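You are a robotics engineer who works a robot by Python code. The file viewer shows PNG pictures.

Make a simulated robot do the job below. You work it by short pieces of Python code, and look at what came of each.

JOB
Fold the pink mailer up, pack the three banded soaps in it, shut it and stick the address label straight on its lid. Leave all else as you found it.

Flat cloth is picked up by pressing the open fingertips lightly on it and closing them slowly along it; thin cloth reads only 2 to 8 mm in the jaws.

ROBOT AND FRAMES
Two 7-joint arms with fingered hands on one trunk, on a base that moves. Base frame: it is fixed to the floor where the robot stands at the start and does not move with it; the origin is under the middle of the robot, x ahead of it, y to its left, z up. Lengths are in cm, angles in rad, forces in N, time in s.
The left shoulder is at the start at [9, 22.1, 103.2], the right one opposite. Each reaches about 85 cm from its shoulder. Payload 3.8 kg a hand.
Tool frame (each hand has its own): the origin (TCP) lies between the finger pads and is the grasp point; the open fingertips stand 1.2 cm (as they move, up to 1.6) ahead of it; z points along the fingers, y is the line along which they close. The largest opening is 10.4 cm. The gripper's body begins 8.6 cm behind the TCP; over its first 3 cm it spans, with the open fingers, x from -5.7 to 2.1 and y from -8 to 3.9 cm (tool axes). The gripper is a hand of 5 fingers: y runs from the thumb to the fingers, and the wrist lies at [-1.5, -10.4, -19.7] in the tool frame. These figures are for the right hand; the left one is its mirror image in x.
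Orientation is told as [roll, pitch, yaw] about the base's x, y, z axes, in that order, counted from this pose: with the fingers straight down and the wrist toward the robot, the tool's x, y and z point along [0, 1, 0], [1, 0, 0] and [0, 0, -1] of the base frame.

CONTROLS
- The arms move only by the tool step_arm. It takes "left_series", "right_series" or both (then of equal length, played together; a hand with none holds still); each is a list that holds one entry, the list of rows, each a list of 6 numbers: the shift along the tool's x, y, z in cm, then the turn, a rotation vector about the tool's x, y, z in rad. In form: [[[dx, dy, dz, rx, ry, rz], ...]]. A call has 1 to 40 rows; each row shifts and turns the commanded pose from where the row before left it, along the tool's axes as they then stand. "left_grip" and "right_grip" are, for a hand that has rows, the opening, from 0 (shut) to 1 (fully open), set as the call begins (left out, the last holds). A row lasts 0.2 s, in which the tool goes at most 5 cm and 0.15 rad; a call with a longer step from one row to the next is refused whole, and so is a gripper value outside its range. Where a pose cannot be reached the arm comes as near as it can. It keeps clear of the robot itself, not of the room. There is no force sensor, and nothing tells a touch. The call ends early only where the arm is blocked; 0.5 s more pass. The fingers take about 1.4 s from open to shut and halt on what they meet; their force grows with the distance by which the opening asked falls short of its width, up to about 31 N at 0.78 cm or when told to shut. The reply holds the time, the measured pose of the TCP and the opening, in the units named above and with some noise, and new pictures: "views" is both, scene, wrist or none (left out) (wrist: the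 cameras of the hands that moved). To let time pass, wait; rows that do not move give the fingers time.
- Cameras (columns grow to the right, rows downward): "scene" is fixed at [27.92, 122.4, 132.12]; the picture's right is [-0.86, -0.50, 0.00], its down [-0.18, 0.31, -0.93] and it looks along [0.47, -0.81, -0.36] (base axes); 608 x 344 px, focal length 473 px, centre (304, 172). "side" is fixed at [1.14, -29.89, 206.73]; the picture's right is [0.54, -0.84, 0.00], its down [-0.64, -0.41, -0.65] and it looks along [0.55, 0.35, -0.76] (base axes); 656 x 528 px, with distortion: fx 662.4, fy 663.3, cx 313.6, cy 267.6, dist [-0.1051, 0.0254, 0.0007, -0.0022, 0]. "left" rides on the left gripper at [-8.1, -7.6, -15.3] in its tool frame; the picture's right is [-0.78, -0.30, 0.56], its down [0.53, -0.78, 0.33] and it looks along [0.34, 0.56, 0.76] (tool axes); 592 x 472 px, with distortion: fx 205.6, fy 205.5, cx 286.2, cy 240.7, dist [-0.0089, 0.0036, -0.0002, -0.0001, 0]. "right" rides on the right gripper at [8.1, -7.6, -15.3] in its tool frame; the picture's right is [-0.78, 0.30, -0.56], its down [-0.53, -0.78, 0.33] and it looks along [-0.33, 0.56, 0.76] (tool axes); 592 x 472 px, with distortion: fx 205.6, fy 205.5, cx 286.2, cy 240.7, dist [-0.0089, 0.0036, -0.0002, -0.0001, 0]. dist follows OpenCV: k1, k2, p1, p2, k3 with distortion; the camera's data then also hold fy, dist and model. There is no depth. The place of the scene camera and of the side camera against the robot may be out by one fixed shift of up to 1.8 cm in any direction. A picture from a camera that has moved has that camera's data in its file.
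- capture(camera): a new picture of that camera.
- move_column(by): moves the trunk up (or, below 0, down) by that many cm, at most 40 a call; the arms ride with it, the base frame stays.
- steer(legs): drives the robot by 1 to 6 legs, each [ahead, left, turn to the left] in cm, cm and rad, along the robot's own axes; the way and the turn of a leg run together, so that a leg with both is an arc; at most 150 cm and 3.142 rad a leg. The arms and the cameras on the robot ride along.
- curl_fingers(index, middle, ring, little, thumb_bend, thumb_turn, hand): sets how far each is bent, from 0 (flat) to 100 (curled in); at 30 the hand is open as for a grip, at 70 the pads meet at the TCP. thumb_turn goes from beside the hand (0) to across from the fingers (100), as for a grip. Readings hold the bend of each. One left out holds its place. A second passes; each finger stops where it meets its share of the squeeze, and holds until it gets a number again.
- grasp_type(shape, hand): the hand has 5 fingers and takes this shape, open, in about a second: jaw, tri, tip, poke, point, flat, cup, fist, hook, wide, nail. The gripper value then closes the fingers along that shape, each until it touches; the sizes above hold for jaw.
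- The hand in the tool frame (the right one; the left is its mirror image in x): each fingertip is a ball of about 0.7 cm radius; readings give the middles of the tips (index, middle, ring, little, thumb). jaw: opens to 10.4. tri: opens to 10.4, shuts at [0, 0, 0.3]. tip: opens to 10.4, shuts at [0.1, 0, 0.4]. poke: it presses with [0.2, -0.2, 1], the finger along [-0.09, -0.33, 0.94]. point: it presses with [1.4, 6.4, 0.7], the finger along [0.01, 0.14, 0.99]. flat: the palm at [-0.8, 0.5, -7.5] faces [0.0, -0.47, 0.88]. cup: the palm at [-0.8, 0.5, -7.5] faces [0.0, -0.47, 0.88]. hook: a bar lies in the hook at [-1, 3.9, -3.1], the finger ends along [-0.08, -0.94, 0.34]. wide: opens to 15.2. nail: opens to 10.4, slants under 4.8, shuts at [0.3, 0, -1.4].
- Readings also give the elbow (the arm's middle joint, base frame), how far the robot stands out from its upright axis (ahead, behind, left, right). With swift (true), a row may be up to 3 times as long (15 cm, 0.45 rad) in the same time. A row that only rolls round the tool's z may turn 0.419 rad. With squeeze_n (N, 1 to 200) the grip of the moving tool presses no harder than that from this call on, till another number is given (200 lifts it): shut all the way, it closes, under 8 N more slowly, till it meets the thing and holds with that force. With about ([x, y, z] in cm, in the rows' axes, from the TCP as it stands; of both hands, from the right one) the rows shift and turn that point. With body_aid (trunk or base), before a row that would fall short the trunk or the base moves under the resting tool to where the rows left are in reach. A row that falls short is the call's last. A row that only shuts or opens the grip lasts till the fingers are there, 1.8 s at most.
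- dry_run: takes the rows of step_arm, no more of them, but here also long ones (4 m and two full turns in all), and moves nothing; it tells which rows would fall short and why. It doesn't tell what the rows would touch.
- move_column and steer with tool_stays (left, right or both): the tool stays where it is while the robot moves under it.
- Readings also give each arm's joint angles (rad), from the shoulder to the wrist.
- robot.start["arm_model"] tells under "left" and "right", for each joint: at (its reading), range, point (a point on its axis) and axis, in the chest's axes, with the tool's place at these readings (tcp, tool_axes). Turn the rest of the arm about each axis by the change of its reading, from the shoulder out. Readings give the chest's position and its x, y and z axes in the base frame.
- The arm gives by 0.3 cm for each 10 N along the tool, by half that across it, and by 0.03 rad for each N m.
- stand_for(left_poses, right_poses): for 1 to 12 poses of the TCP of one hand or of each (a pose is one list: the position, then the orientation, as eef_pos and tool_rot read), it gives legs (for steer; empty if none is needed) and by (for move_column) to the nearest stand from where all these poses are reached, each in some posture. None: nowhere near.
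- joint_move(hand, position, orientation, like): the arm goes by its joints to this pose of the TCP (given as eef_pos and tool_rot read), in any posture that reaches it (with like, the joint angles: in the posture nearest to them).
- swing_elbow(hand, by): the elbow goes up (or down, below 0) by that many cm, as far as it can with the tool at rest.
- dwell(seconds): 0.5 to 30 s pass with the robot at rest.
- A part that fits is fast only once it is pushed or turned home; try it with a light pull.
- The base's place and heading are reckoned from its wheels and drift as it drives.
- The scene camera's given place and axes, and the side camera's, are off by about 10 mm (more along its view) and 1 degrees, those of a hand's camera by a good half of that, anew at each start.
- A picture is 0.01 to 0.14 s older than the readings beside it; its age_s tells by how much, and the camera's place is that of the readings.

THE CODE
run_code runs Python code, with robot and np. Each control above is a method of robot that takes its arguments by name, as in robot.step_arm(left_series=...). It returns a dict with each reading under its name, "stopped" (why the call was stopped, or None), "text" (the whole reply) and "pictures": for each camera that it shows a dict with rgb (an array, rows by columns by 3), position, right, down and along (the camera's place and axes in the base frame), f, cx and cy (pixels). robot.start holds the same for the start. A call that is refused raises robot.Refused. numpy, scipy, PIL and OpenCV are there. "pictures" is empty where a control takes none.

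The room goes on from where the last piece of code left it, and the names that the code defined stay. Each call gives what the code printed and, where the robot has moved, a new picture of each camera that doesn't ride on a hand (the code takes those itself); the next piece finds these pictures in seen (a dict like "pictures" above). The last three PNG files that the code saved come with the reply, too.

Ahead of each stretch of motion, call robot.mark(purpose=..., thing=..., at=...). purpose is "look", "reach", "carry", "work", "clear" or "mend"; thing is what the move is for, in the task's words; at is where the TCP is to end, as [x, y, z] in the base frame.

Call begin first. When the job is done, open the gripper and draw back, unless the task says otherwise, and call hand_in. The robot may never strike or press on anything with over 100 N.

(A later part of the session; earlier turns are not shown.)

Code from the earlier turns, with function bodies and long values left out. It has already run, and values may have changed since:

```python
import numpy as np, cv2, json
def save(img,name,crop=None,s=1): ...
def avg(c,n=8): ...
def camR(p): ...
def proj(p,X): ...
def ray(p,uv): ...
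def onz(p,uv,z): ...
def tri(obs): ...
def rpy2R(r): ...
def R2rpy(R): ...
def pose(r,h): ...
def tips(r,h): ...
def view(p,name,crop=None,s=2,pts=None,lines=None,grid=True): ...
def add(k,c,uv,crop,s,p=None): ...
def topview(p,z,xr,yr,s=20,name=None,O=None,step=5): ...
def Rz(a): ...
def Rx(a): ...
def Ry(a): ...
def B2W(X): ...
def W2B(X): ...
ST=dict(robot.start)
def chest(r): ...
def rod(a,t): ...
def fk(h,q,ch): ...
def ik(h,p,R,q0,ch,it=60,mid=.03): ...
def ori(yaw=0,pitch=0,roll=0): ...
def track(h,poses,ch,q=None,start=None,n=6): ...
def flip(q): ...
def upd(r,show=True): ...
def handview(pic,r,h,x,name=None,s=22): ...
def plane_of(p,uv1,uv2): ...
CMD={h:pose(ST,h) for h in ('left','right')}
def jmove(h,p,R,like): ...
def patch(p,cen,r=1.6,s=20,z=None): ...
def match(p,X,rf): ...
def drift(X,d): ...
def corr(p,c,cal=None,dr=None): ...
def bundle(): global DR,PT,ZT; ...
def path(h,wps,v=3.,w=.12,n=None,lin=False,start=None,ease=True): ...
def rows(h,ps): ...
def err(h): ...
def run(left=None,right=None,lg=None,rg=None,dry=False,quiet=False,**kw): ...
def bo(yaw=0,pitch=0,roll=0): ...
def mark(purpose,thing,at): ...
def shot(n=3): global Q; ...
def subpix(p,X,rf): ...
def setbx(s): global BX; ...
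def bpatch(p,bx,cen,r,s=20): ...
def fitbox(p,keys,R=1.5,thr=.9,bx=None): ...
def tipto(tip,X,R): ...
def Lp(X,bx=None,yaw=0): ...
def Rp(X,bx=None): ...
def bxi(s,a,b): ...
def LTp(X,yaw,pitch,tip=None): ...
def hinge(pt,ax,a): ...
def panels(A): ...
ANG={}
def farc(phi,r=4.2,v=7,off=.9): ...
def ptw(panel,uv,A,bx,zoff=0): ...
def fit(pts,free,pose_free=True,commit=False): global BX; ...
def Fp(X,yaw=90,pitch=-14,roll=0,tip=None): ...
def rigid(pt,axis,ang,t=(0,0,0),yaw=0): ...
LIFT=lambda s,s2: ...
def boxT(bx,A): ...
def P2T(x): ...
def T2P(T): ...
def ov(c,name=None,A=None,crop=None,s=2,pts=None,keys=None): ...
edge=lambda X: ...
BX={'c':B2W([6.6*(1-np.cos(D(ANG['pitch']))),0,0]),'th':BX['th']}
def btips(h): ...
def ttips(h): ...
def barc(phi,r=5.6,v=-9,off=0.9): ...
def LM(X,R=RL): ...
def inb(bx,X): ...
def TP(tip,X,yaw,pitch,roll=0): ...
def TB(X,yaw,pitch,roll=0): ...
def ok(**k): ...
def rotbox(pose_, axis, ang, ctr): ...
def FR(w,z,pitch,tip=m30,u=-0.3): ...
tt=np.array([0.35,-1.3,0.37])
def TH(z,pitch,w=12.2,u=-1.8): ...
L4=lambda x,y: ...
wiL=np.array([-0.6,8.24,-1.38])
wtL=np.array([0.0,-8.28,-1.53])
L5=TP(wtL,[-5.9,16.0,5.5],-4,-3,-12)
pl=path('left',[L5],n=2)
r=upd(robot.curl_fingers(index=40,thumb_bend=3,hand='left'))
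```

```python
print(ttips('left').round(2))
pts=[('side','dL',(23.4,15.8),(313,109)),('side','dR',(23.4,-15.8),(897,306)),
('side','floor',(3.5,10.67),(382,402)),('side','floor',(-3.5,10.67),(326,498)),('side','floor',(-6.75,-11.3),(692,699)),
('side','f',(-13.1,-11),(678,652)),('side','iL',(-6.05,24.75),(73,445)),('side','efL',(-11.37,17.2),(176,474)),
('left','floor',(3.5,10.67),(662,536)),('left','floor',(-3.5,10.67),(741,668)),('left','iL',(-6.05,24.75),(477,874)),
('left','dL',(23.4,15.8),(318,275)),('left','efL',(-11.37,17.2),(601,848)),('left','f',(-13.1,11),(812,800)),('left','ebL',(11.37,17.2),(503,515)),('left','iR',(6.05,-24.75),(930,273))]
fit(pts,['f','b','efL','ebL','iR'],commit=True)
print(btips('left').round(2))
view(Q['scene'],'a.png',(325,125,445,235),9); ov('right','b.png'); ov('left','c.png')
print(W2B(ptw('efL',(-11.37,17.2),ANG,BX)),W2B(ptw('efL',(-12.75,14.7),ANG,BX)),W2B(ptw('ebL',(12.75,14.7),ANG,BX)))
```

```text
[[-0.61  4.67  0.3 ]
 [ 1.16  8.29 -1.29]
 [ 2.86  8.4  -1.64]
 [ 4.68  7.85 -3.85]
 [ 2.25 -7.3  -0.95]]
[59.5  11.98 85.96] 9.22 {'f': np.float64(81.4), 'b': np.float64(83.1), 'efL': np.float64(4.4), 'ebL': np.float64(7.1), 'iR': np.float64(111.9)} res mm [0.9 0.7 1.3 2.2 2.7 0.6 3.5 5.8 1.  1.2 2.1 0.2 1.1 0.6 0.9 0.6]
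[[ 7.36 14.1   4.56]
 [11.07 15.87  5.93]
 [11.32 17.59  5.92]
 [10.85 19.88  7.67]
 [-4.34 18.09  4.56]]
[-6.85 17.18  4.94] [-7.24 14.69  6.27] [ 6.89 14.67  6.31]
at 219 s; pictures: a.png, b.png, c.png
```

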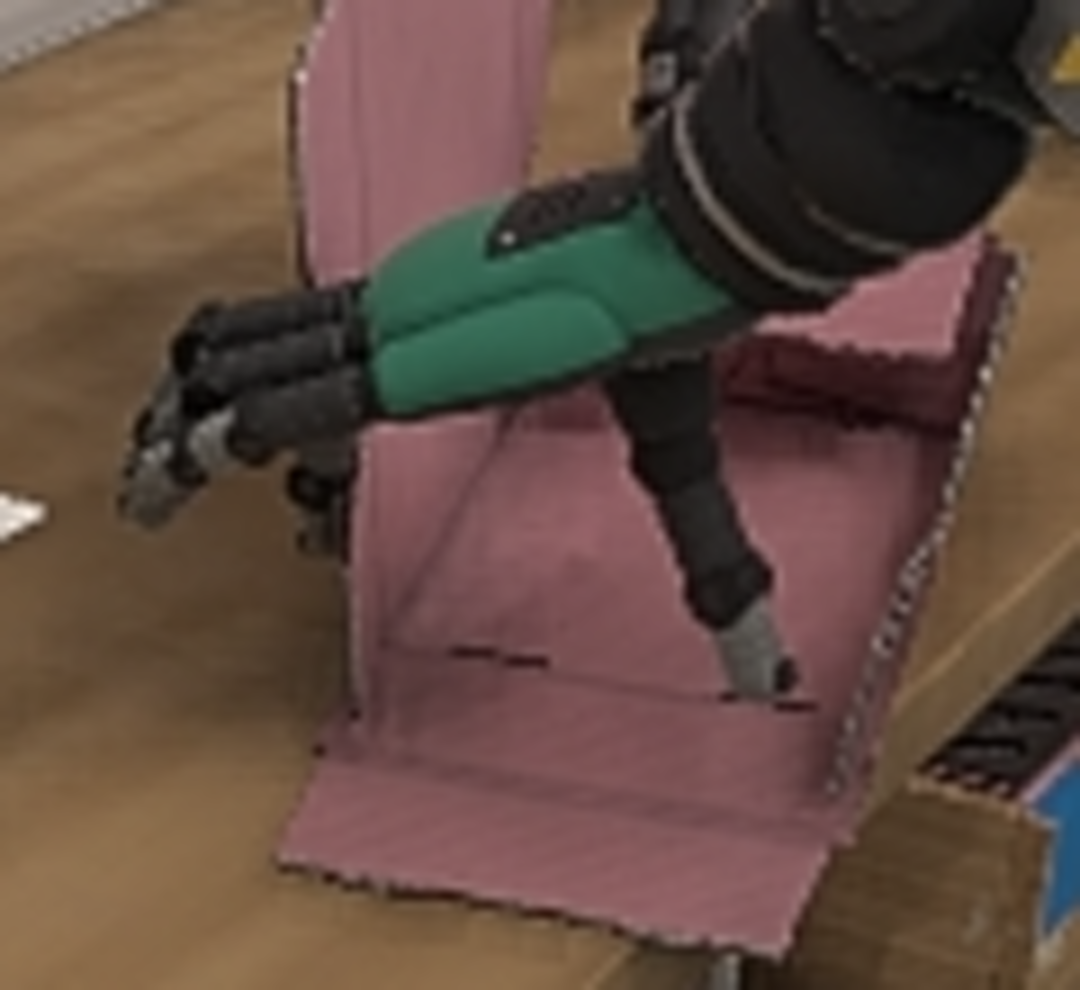

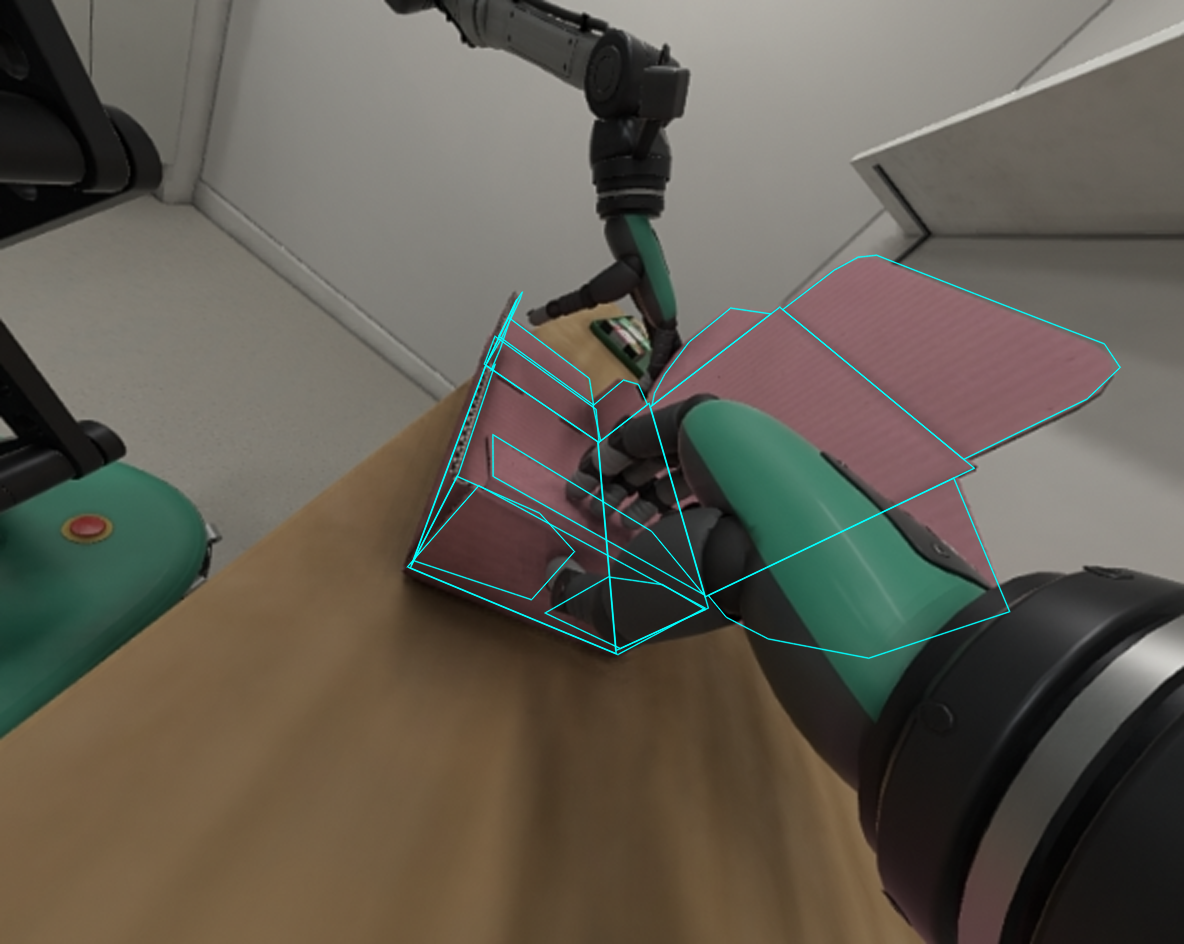

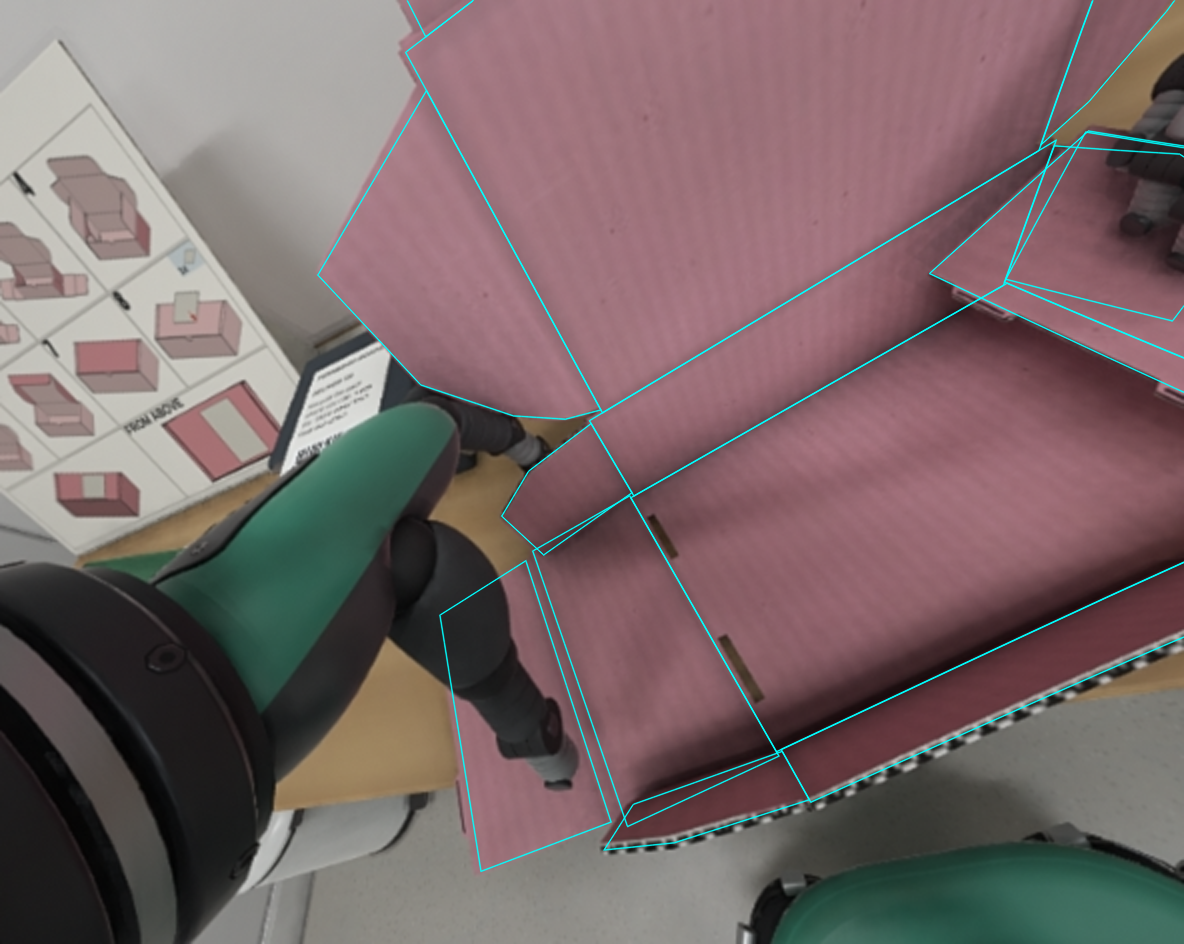

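```python
tc=np.array([2.25,-7.3,-0.95]); i12=np.array([-0.6,8.55,-1.6])
W=[TP(tc,[-6.0,18.5,4.9],-3,2,-11),TP(tc,[-7.8,18.2,5.1],-1,4,-9),TP(tc,[-8.4,16.9,5.25],2.5,4,-8),TP(tc,[-8.45,15.4,5.35],6,4,-8)]
for w in W: print(W2B(w[0]).round(2),W2B(w[0]+w[1]@i12).round(2),W2B(w[0]+w[1]@np.array([4.68,7.85,-3.85])).round(2))
pl=path('left',W,n=6)
if ok(left=pl):
    mark('mend','pink mailer: hook the thumb on the front ear again',W[-1][0])
    r=upd(robot.curl_fingers(index=12,hand='left')); print(r['left_bend'],ttips('left').round(2))
    run(left=pl)
    shot(); view(Q['scene'],'a.png',(325,125,445,235),9); ov('side','b.png'); ov('left','c.png')
    print(btips('left').round(2),err('left'))
```

```text
[ 1.14 15.73  4.14] [ 9.72 15.    5.53] [ 9.36 20.64  6.75]
[-0.6  15.7   4.01] [ 8.04 15.21  5.08] [ 7.53 20.79  6.52]
[-1.07 14.86  4.11] [ 7.59 14.86  5.18] [ 6.75 20.37  6.72]
[-1.   13.81  4.21] [ 7.63 14.34  5.28] [ 6.46 19.79  6.82]
every row is in reach
left fingertips at the last pose, as now bent (base frame): [[60.9, 26.1, 89.6], [64.0, 29.0, 90.7], [63.6, 30.7, 90.8], [62.6, 32.5, 92.7], [48.6, 25.9, 91.2]]
[7.0, 16.0, 12.0, 0.0, 4.0, 100.0] [[-0.95  8.69 -1.38]
 [ 1.16  8.29 -1.29]
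 [ 2.86  8.4  -1.64]
 [ 4.68  7.85 -3.85]
 [ 2.18 -7.29 -0.94]]
left t 222.2 box [-0.99 13.97  4.3 ] err [-0.01  0.16  0.09] [ 0.19 -0.12  0.07] gap 14.5 bend [12.0, 16.0, 12.0, 0.0, 3.0, 100.0]
["left joints allow a turn about the tool's z of: [4.014, -0.873]"]
[[ 7.31 13.83  4.85]
 [ 7.17 16.17  4.86]
 [ 7.11 17.9   4.97]
 [ 6.47 19.95  6.94]
 [-8.47 15.6   5.36]] (array([-0.01,  0.16,  0.09]), array([ 0., -0.,  0.]))
at 222 s; pictures: scene, side, a.png, b.png, c.png
```

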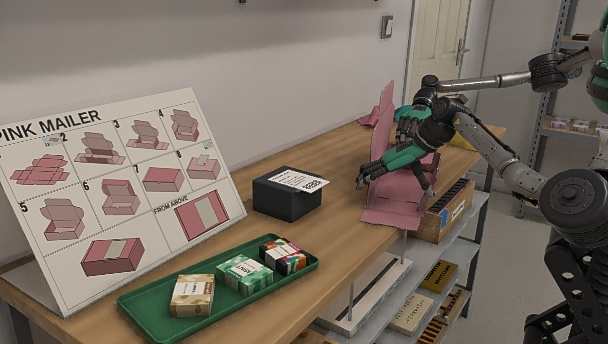

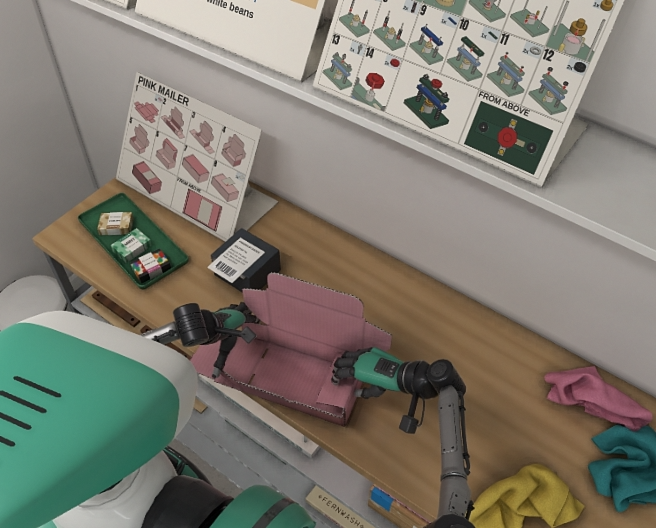

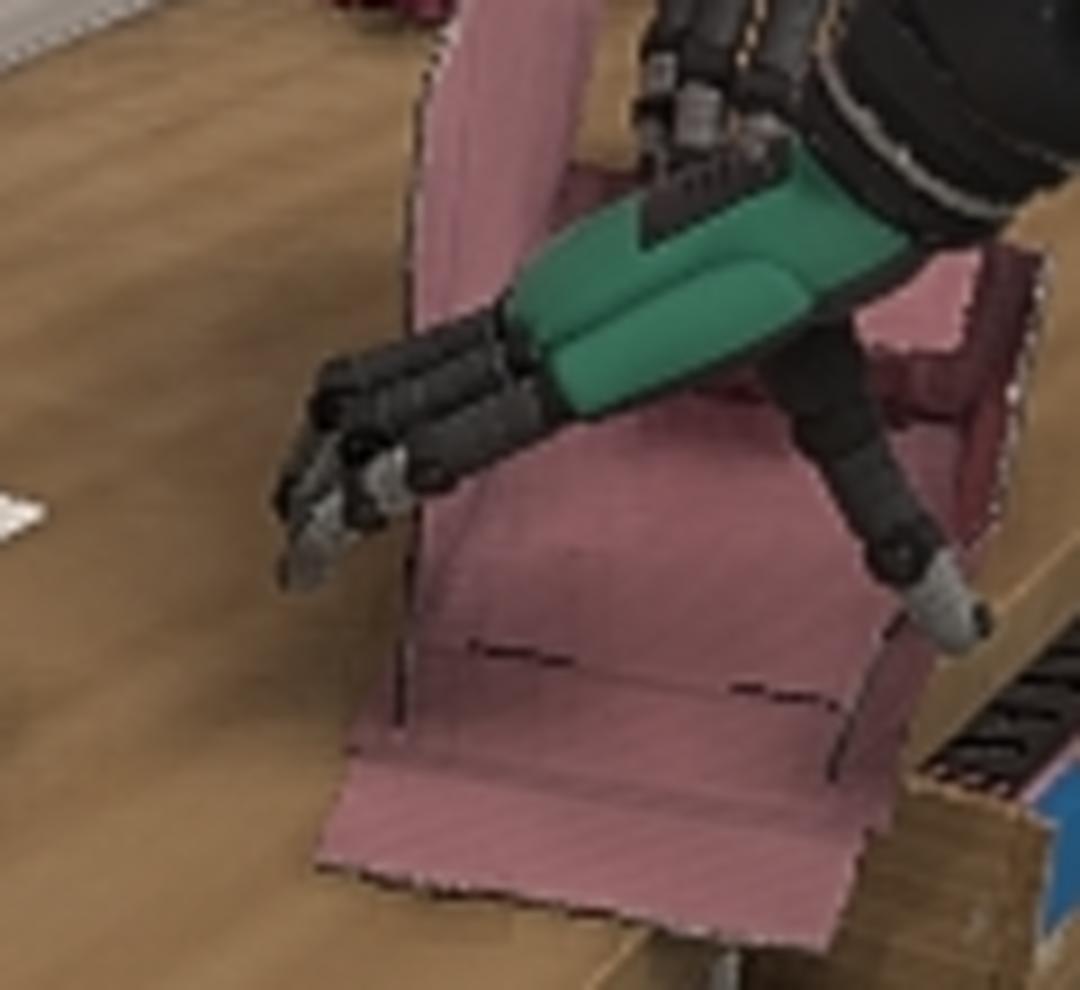

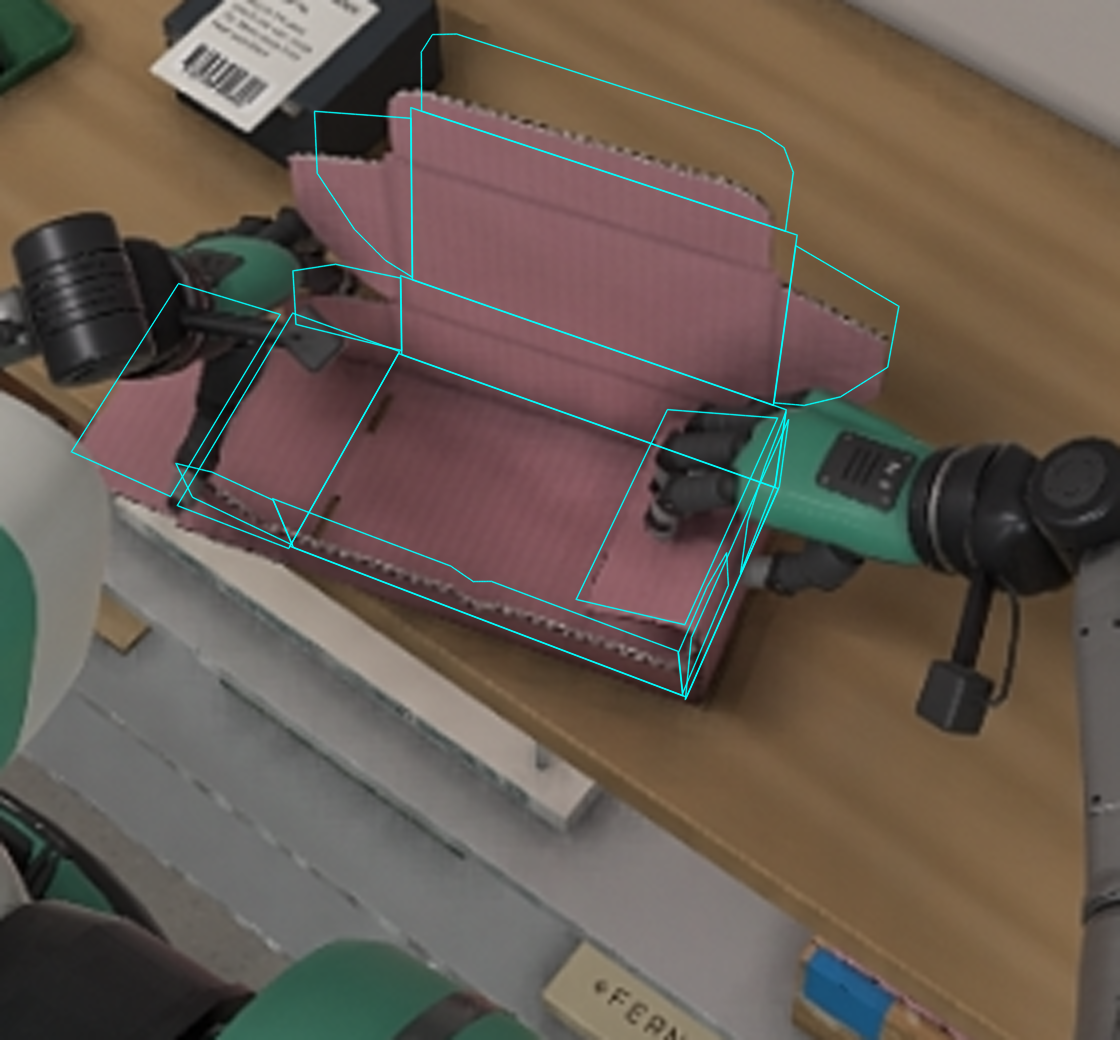

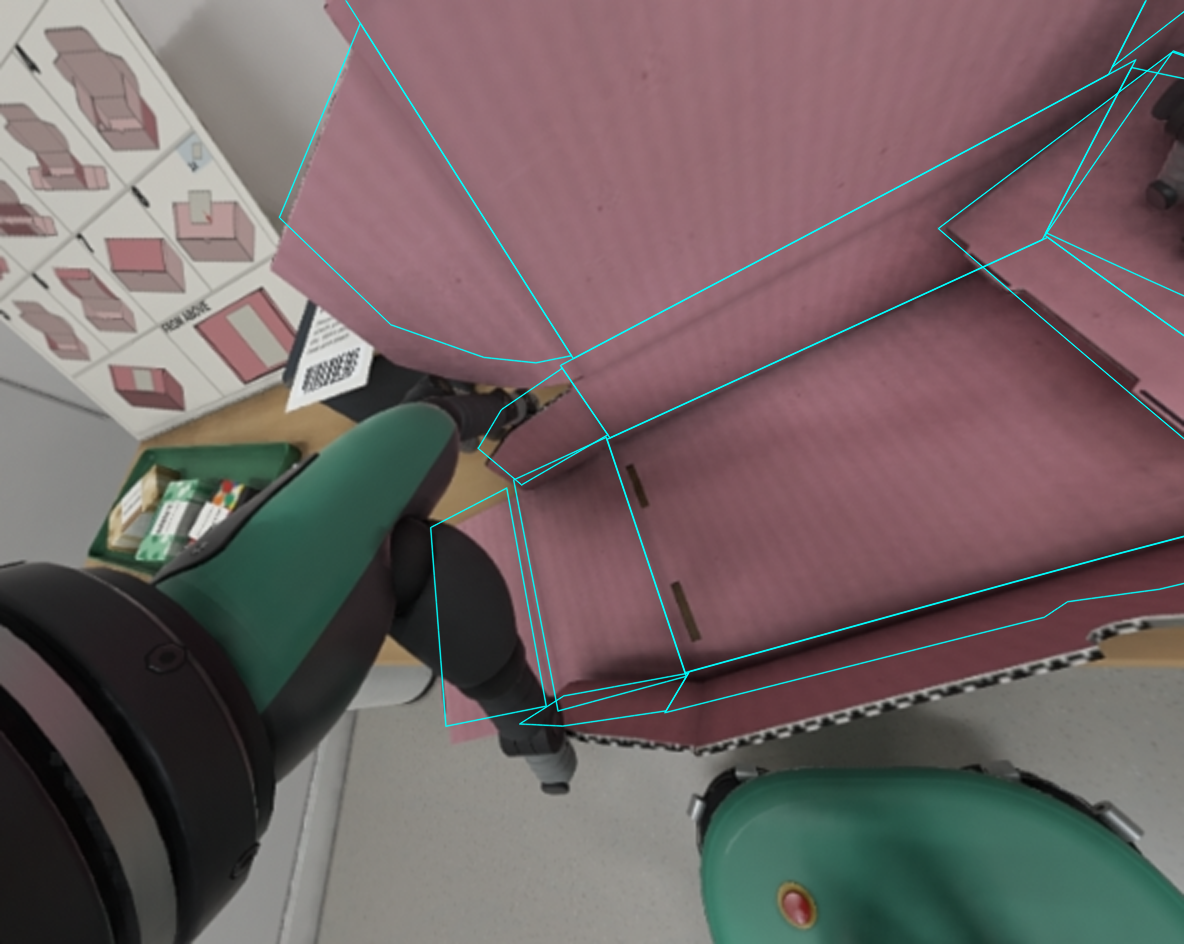

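```python
pts=[('side','dL',(23.4,15.8),(291,157)),('side','dR',(23.4,-15.8),(889,338)),
('side','floor',(3.5,10.67),(381,414)),('side','floor',(-3.5,10.67),(328,513)),('side','floor',(-6.75,-11.3),(700,705)),
('side','f',(-13.1,-11),(686,671)),('side','iL',(-6.05,24.75),(71,466)),('side','iR',(-6.05,-24.75),(580,611)),
('left','floor',(3.5,10.67),(637,486)),('left','floor',(-3.5,10.67),(686,612)),('left','iL',(-6.05,24.75),(452,742)),
('left','dL',(23.4,15.8),(271,266)),('left','f',(-13.1,11),(697,749)),('left','ebL',(11.37,17.2),(486,465)),('left','iR',(6.05,-24.75),(942,229))]
fit(pts,['f','b','ebL','iR'],commit=True); ANG['efL']=20
print(btips('left').round(2)); print(btips('right').round(2),err('right'))
ov('right','b.png'); ov('scene','a.png')
```

```text
[59.25 11.57 85.96] 10.63 {'f': np.float64(76.0), 'b': np.float64(90.8), 'ebL': np.float64(5.5), 'iR': np.float64(112.9)} res mm [2.4 1.1 2.4 0.3 1.9 2.  1.1 2.2 0.3 0.9 1.8 0.9 0.8 0.8 3.1]
[[ 7.97 14.01  4.85]
 [ 7.89 16.35  4.86]
 [ 7.86 18.08  4.97]
 [ 7.27 20.15  6.94]
 [-7.76 16.17  5.36]]
[[ -1.5   -7.44   6.87]
 [  0.    -7.77   6.81]
 [  1.79  -7.9    7.16]
 [  3.23  -8.29   8.38]
 [ -1.56 -12.06   5.28]] (array([ 0.07, -0.02, -0.02]), array([-0.,  0., -0.]))
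at 222 s; pictures: b.png, a.png
```

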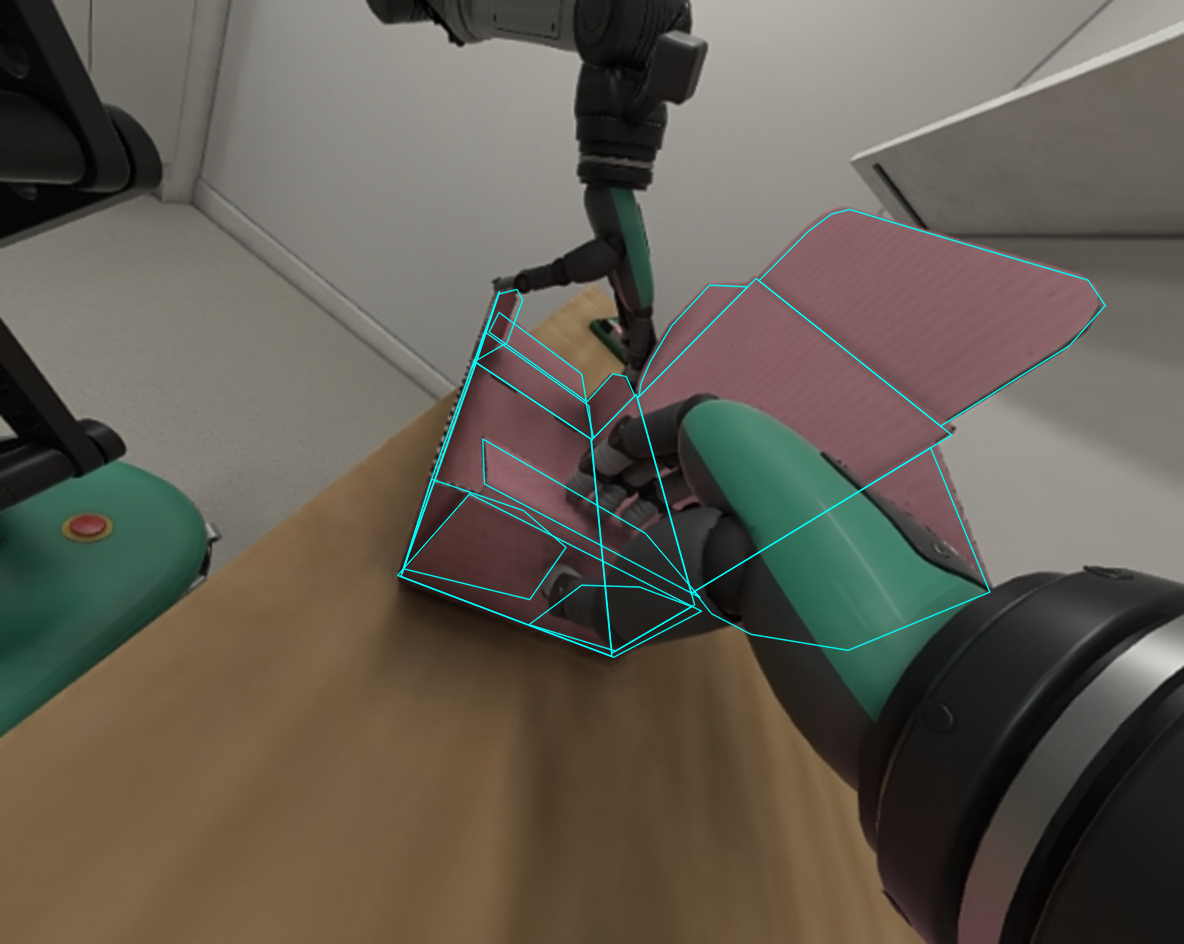

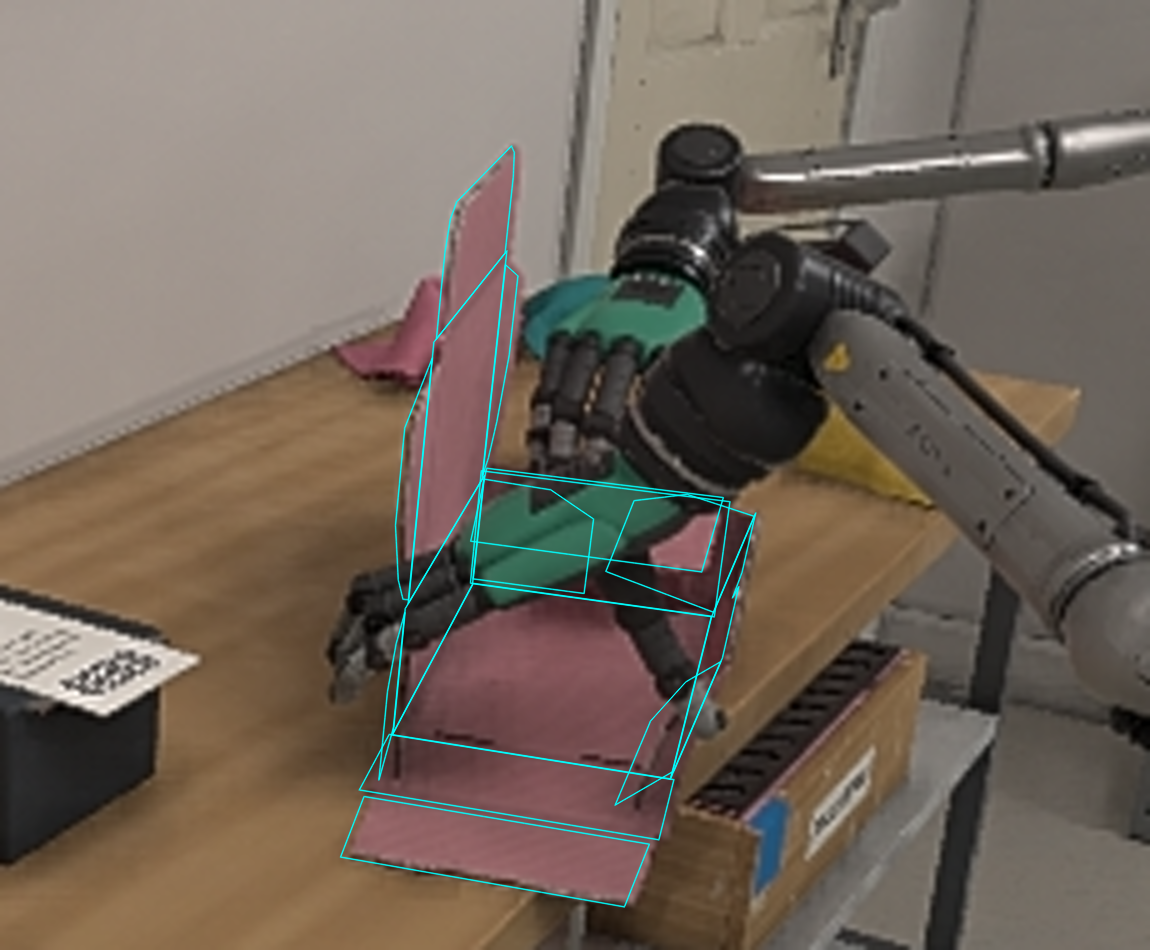

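```python
print(W2B(CMD['left'][0]))
pr0=B2W([0,-11,0]); th=np.radians(4.5)
BX={'c':pr0+Rz(th)@np.array([0,11,0]),'th':th}; print(BX)
L6=TB([-0.5,14.1,4.35],2,2,-8)
print(W2B(CMD['left'][0]))
pl=path('left',[L6],n=6); pl=pl+[pl[-1]]*3
if ok(left=pl):
    mark('work','pink mailer: hold the front and back walls upright',L6[0])
    run(left=pl,lg=0.83)
    shot(); ov('scene','a.png'); ov('side','b.png'); ov('left','c.png')
    print(btips('left').round(2),err('left'));print(btips('right').round(2),err('right'))
```

```text
[-0.35 14.19  4.21]
{'c': array([60.42, 11.72, 85.96]), 'th': np.float64(0.07853981633974483)}
[-3.03 14.01  4.21]
every row is in reach
left fingertips at the last pose, as now bent (base frame): [[67.7, 25.8, 91.7], [66.9, 28.0, 91.2], [66.8, 29.8, 91.3], [66.0, 31.8, 93.1], [51.3, 28.2, 91.4]]
left t 226.7 box [-0.43 14.15  4.38] err [0.07 0.06 0.03] [-0.02  0.    0.38] gap 11.19 bend [33.0, 26.0, 32.0, 32.0, 19.0, 99.0]
["left joints allow a turn about the tool's z of: [3.665, -1.047]"]
[[ 5.05 13.65  3.91]
 [ 6.2  15.49  4.09]
 [ 5.09 17.12  3.76]
 [ 4.91 18.87  5.33]
 [-6.68 14.39  4.65]] (array([0.07, 0.06, 0.03]), array([-0.  ,  0.  ,  0.01]))
[[ -1.91  -7.64   6.84]
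 [ -0.23  -7.67   6.73]
 [  1.41  -7.75   7.11]
 [  2.89  -7.98   8.33]
 [ -1.73 -11.87   5.41]] (array([ 0.03, -0.04, -0.06]), array([-0.,  0., -0.]))
at 227 s; pictures: scene, side, a.png, b.png, c.png
```

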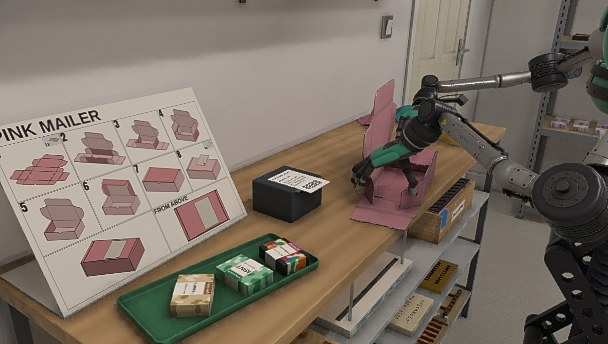

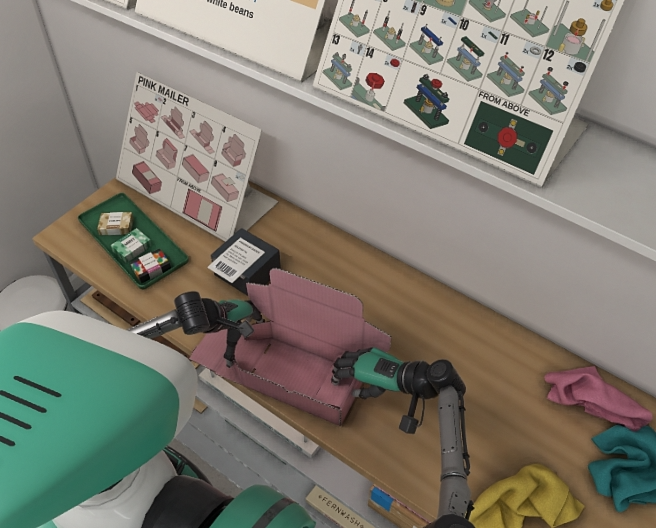

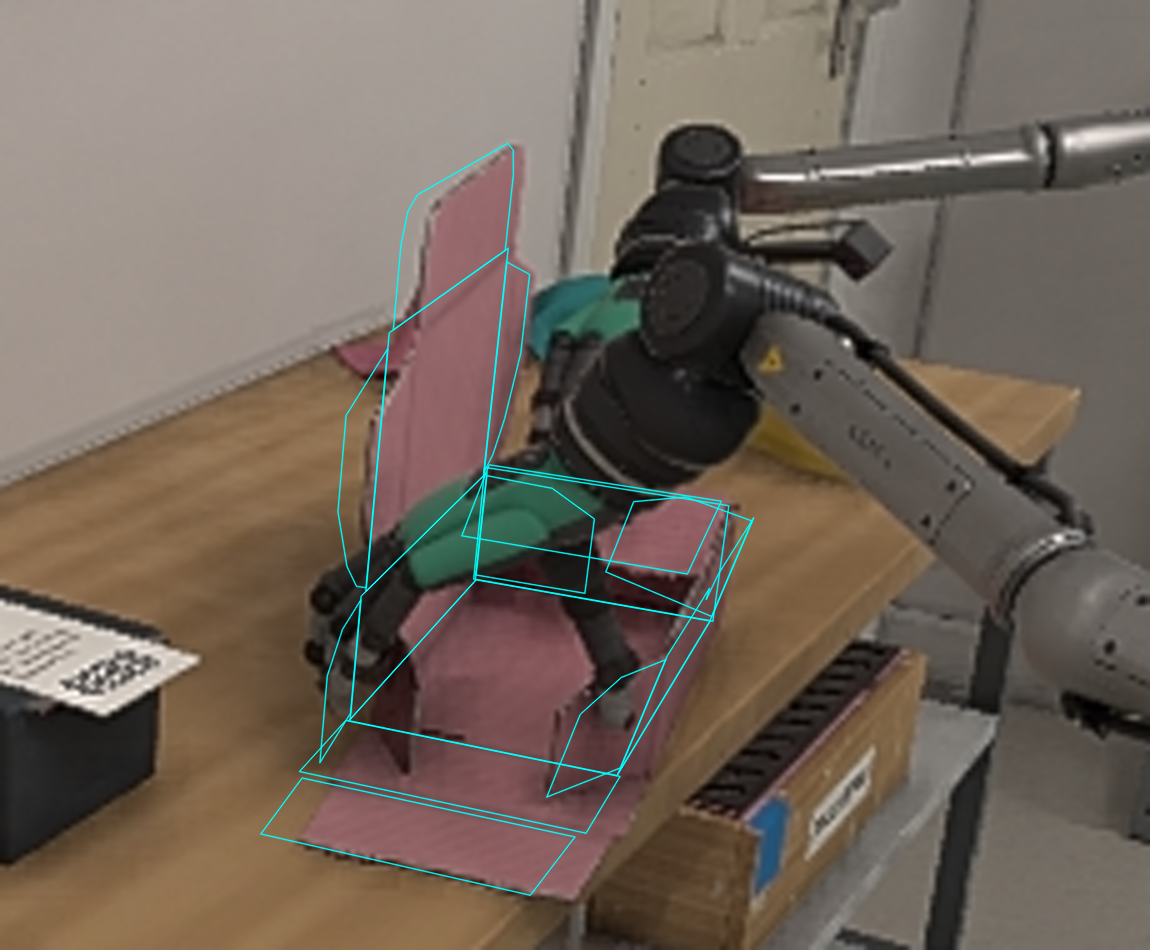

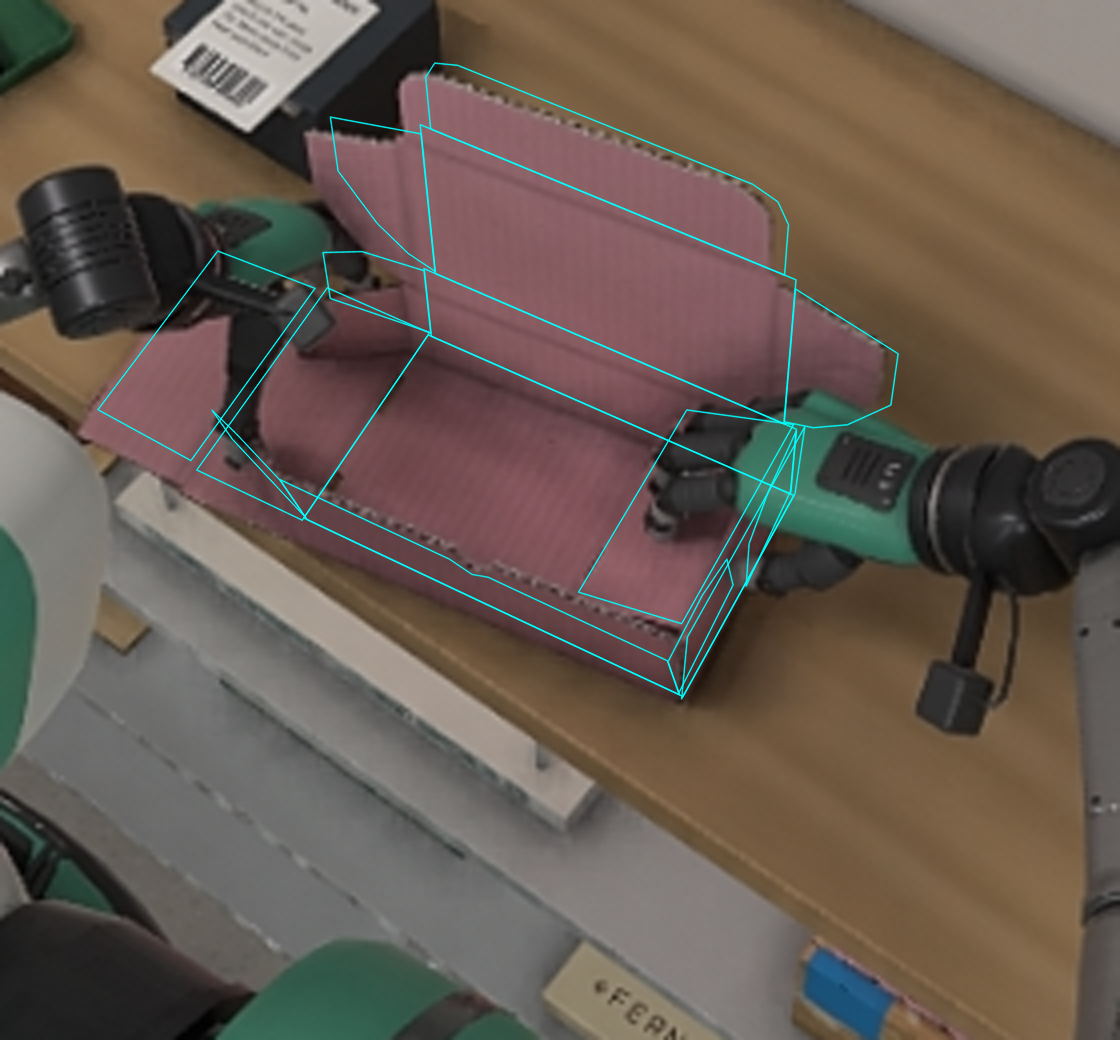

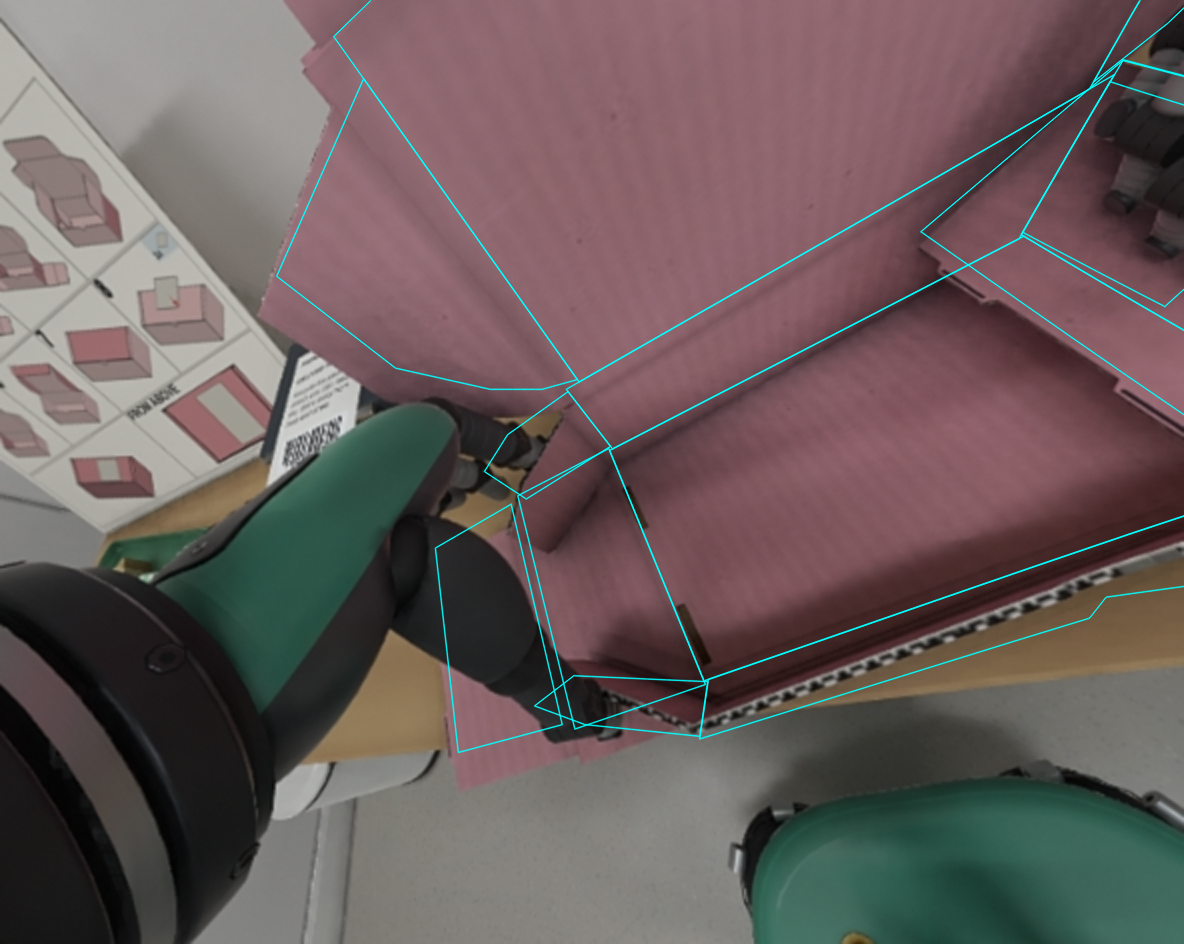

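```python
pts=[('side','dL',(23.4,15.8),(306,131)),('side','dR',(23.4,-15.8),(884,346)),
('side','floor',(-6.75,-11.3),(685,700)),
('side','f',(-13.1,-11),(684,635)),('side','iL',(-6.05,24.75),(80,437)),
('left','floor',(3.5,10.67),(636,506)),('left','floor',(-3.5,10.67),(694,634)),('left','iL',(-6.05,24.75),(459,790)),
('left','dL',(23.4,15.8),(259,316)),('left','f',(-13.1,11),(693,727)),('left','ebL',(6.95,17.2),(549,551)),('left','iR',(6.05,-24.75),(918,250)),
('scene','iL',(6.05,24.75),(301,840)),('scene','iL',(-6.05,24.75),(578,899)),('scene','ebL',(6.95,17.2),(409,772)),('scene','efL',(-6.95,17.2),(553,790)),('scene','iR',(-6.05,-24.75),(692,575))]
fit(pts,['f','b','ebL','efL','iR'],commit=True)
print(btips('left').round(2)); print(btips('right').round(2),err('right'), W2B(CMD['right'][0]+CMD['right'][1]@np.array(tt)), ST['right_bend'])
ov('right','b.png'); view(Q['right'],'a.png',(180,190,380,350),6);  view(Q['side'],'c.png',(290,340,410,440),9)
```

```text
[59.79 11.88 85.96] 7.35 {'f': np.float64(89.1), 'b': np.float64(90.9), 'ebL': np.float64(31.6), 'efL': np.float64(32.1), 'iR': np.float64(116.0)} res mm [0.8 2.1 0.5 0.8 0.8 1.1 0.9 3.6 0.7 1.8 1.8 1.9 3.  1.8 2.1 5.2 2.3]
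[[ 6.33 13.16  3.91]
 [ 7.57 14.93  4.09]
 [ 6.54 16.62  3.76]
 [ 6.44 18.37  5.33]
 [-5.35 14.47  4.65]]
[[ -1.68  -7.76   6.84]
 [ -0.01  -7.88   6.73]
 [  1.63  -8.04   7.11]
 [  3.1   -8.35   8.33]
 [ -1.71 -12.     5.41]] (array([ 0.03, -0.04, -0.06]), array([-0.,  0., -0.])) [ -1.8 -12.3   5. ] [47.0, 47.0, 47.0, 47.0, 68.0, 100.0]
at 227 s; pictures: b.png, a.png, c.png
```

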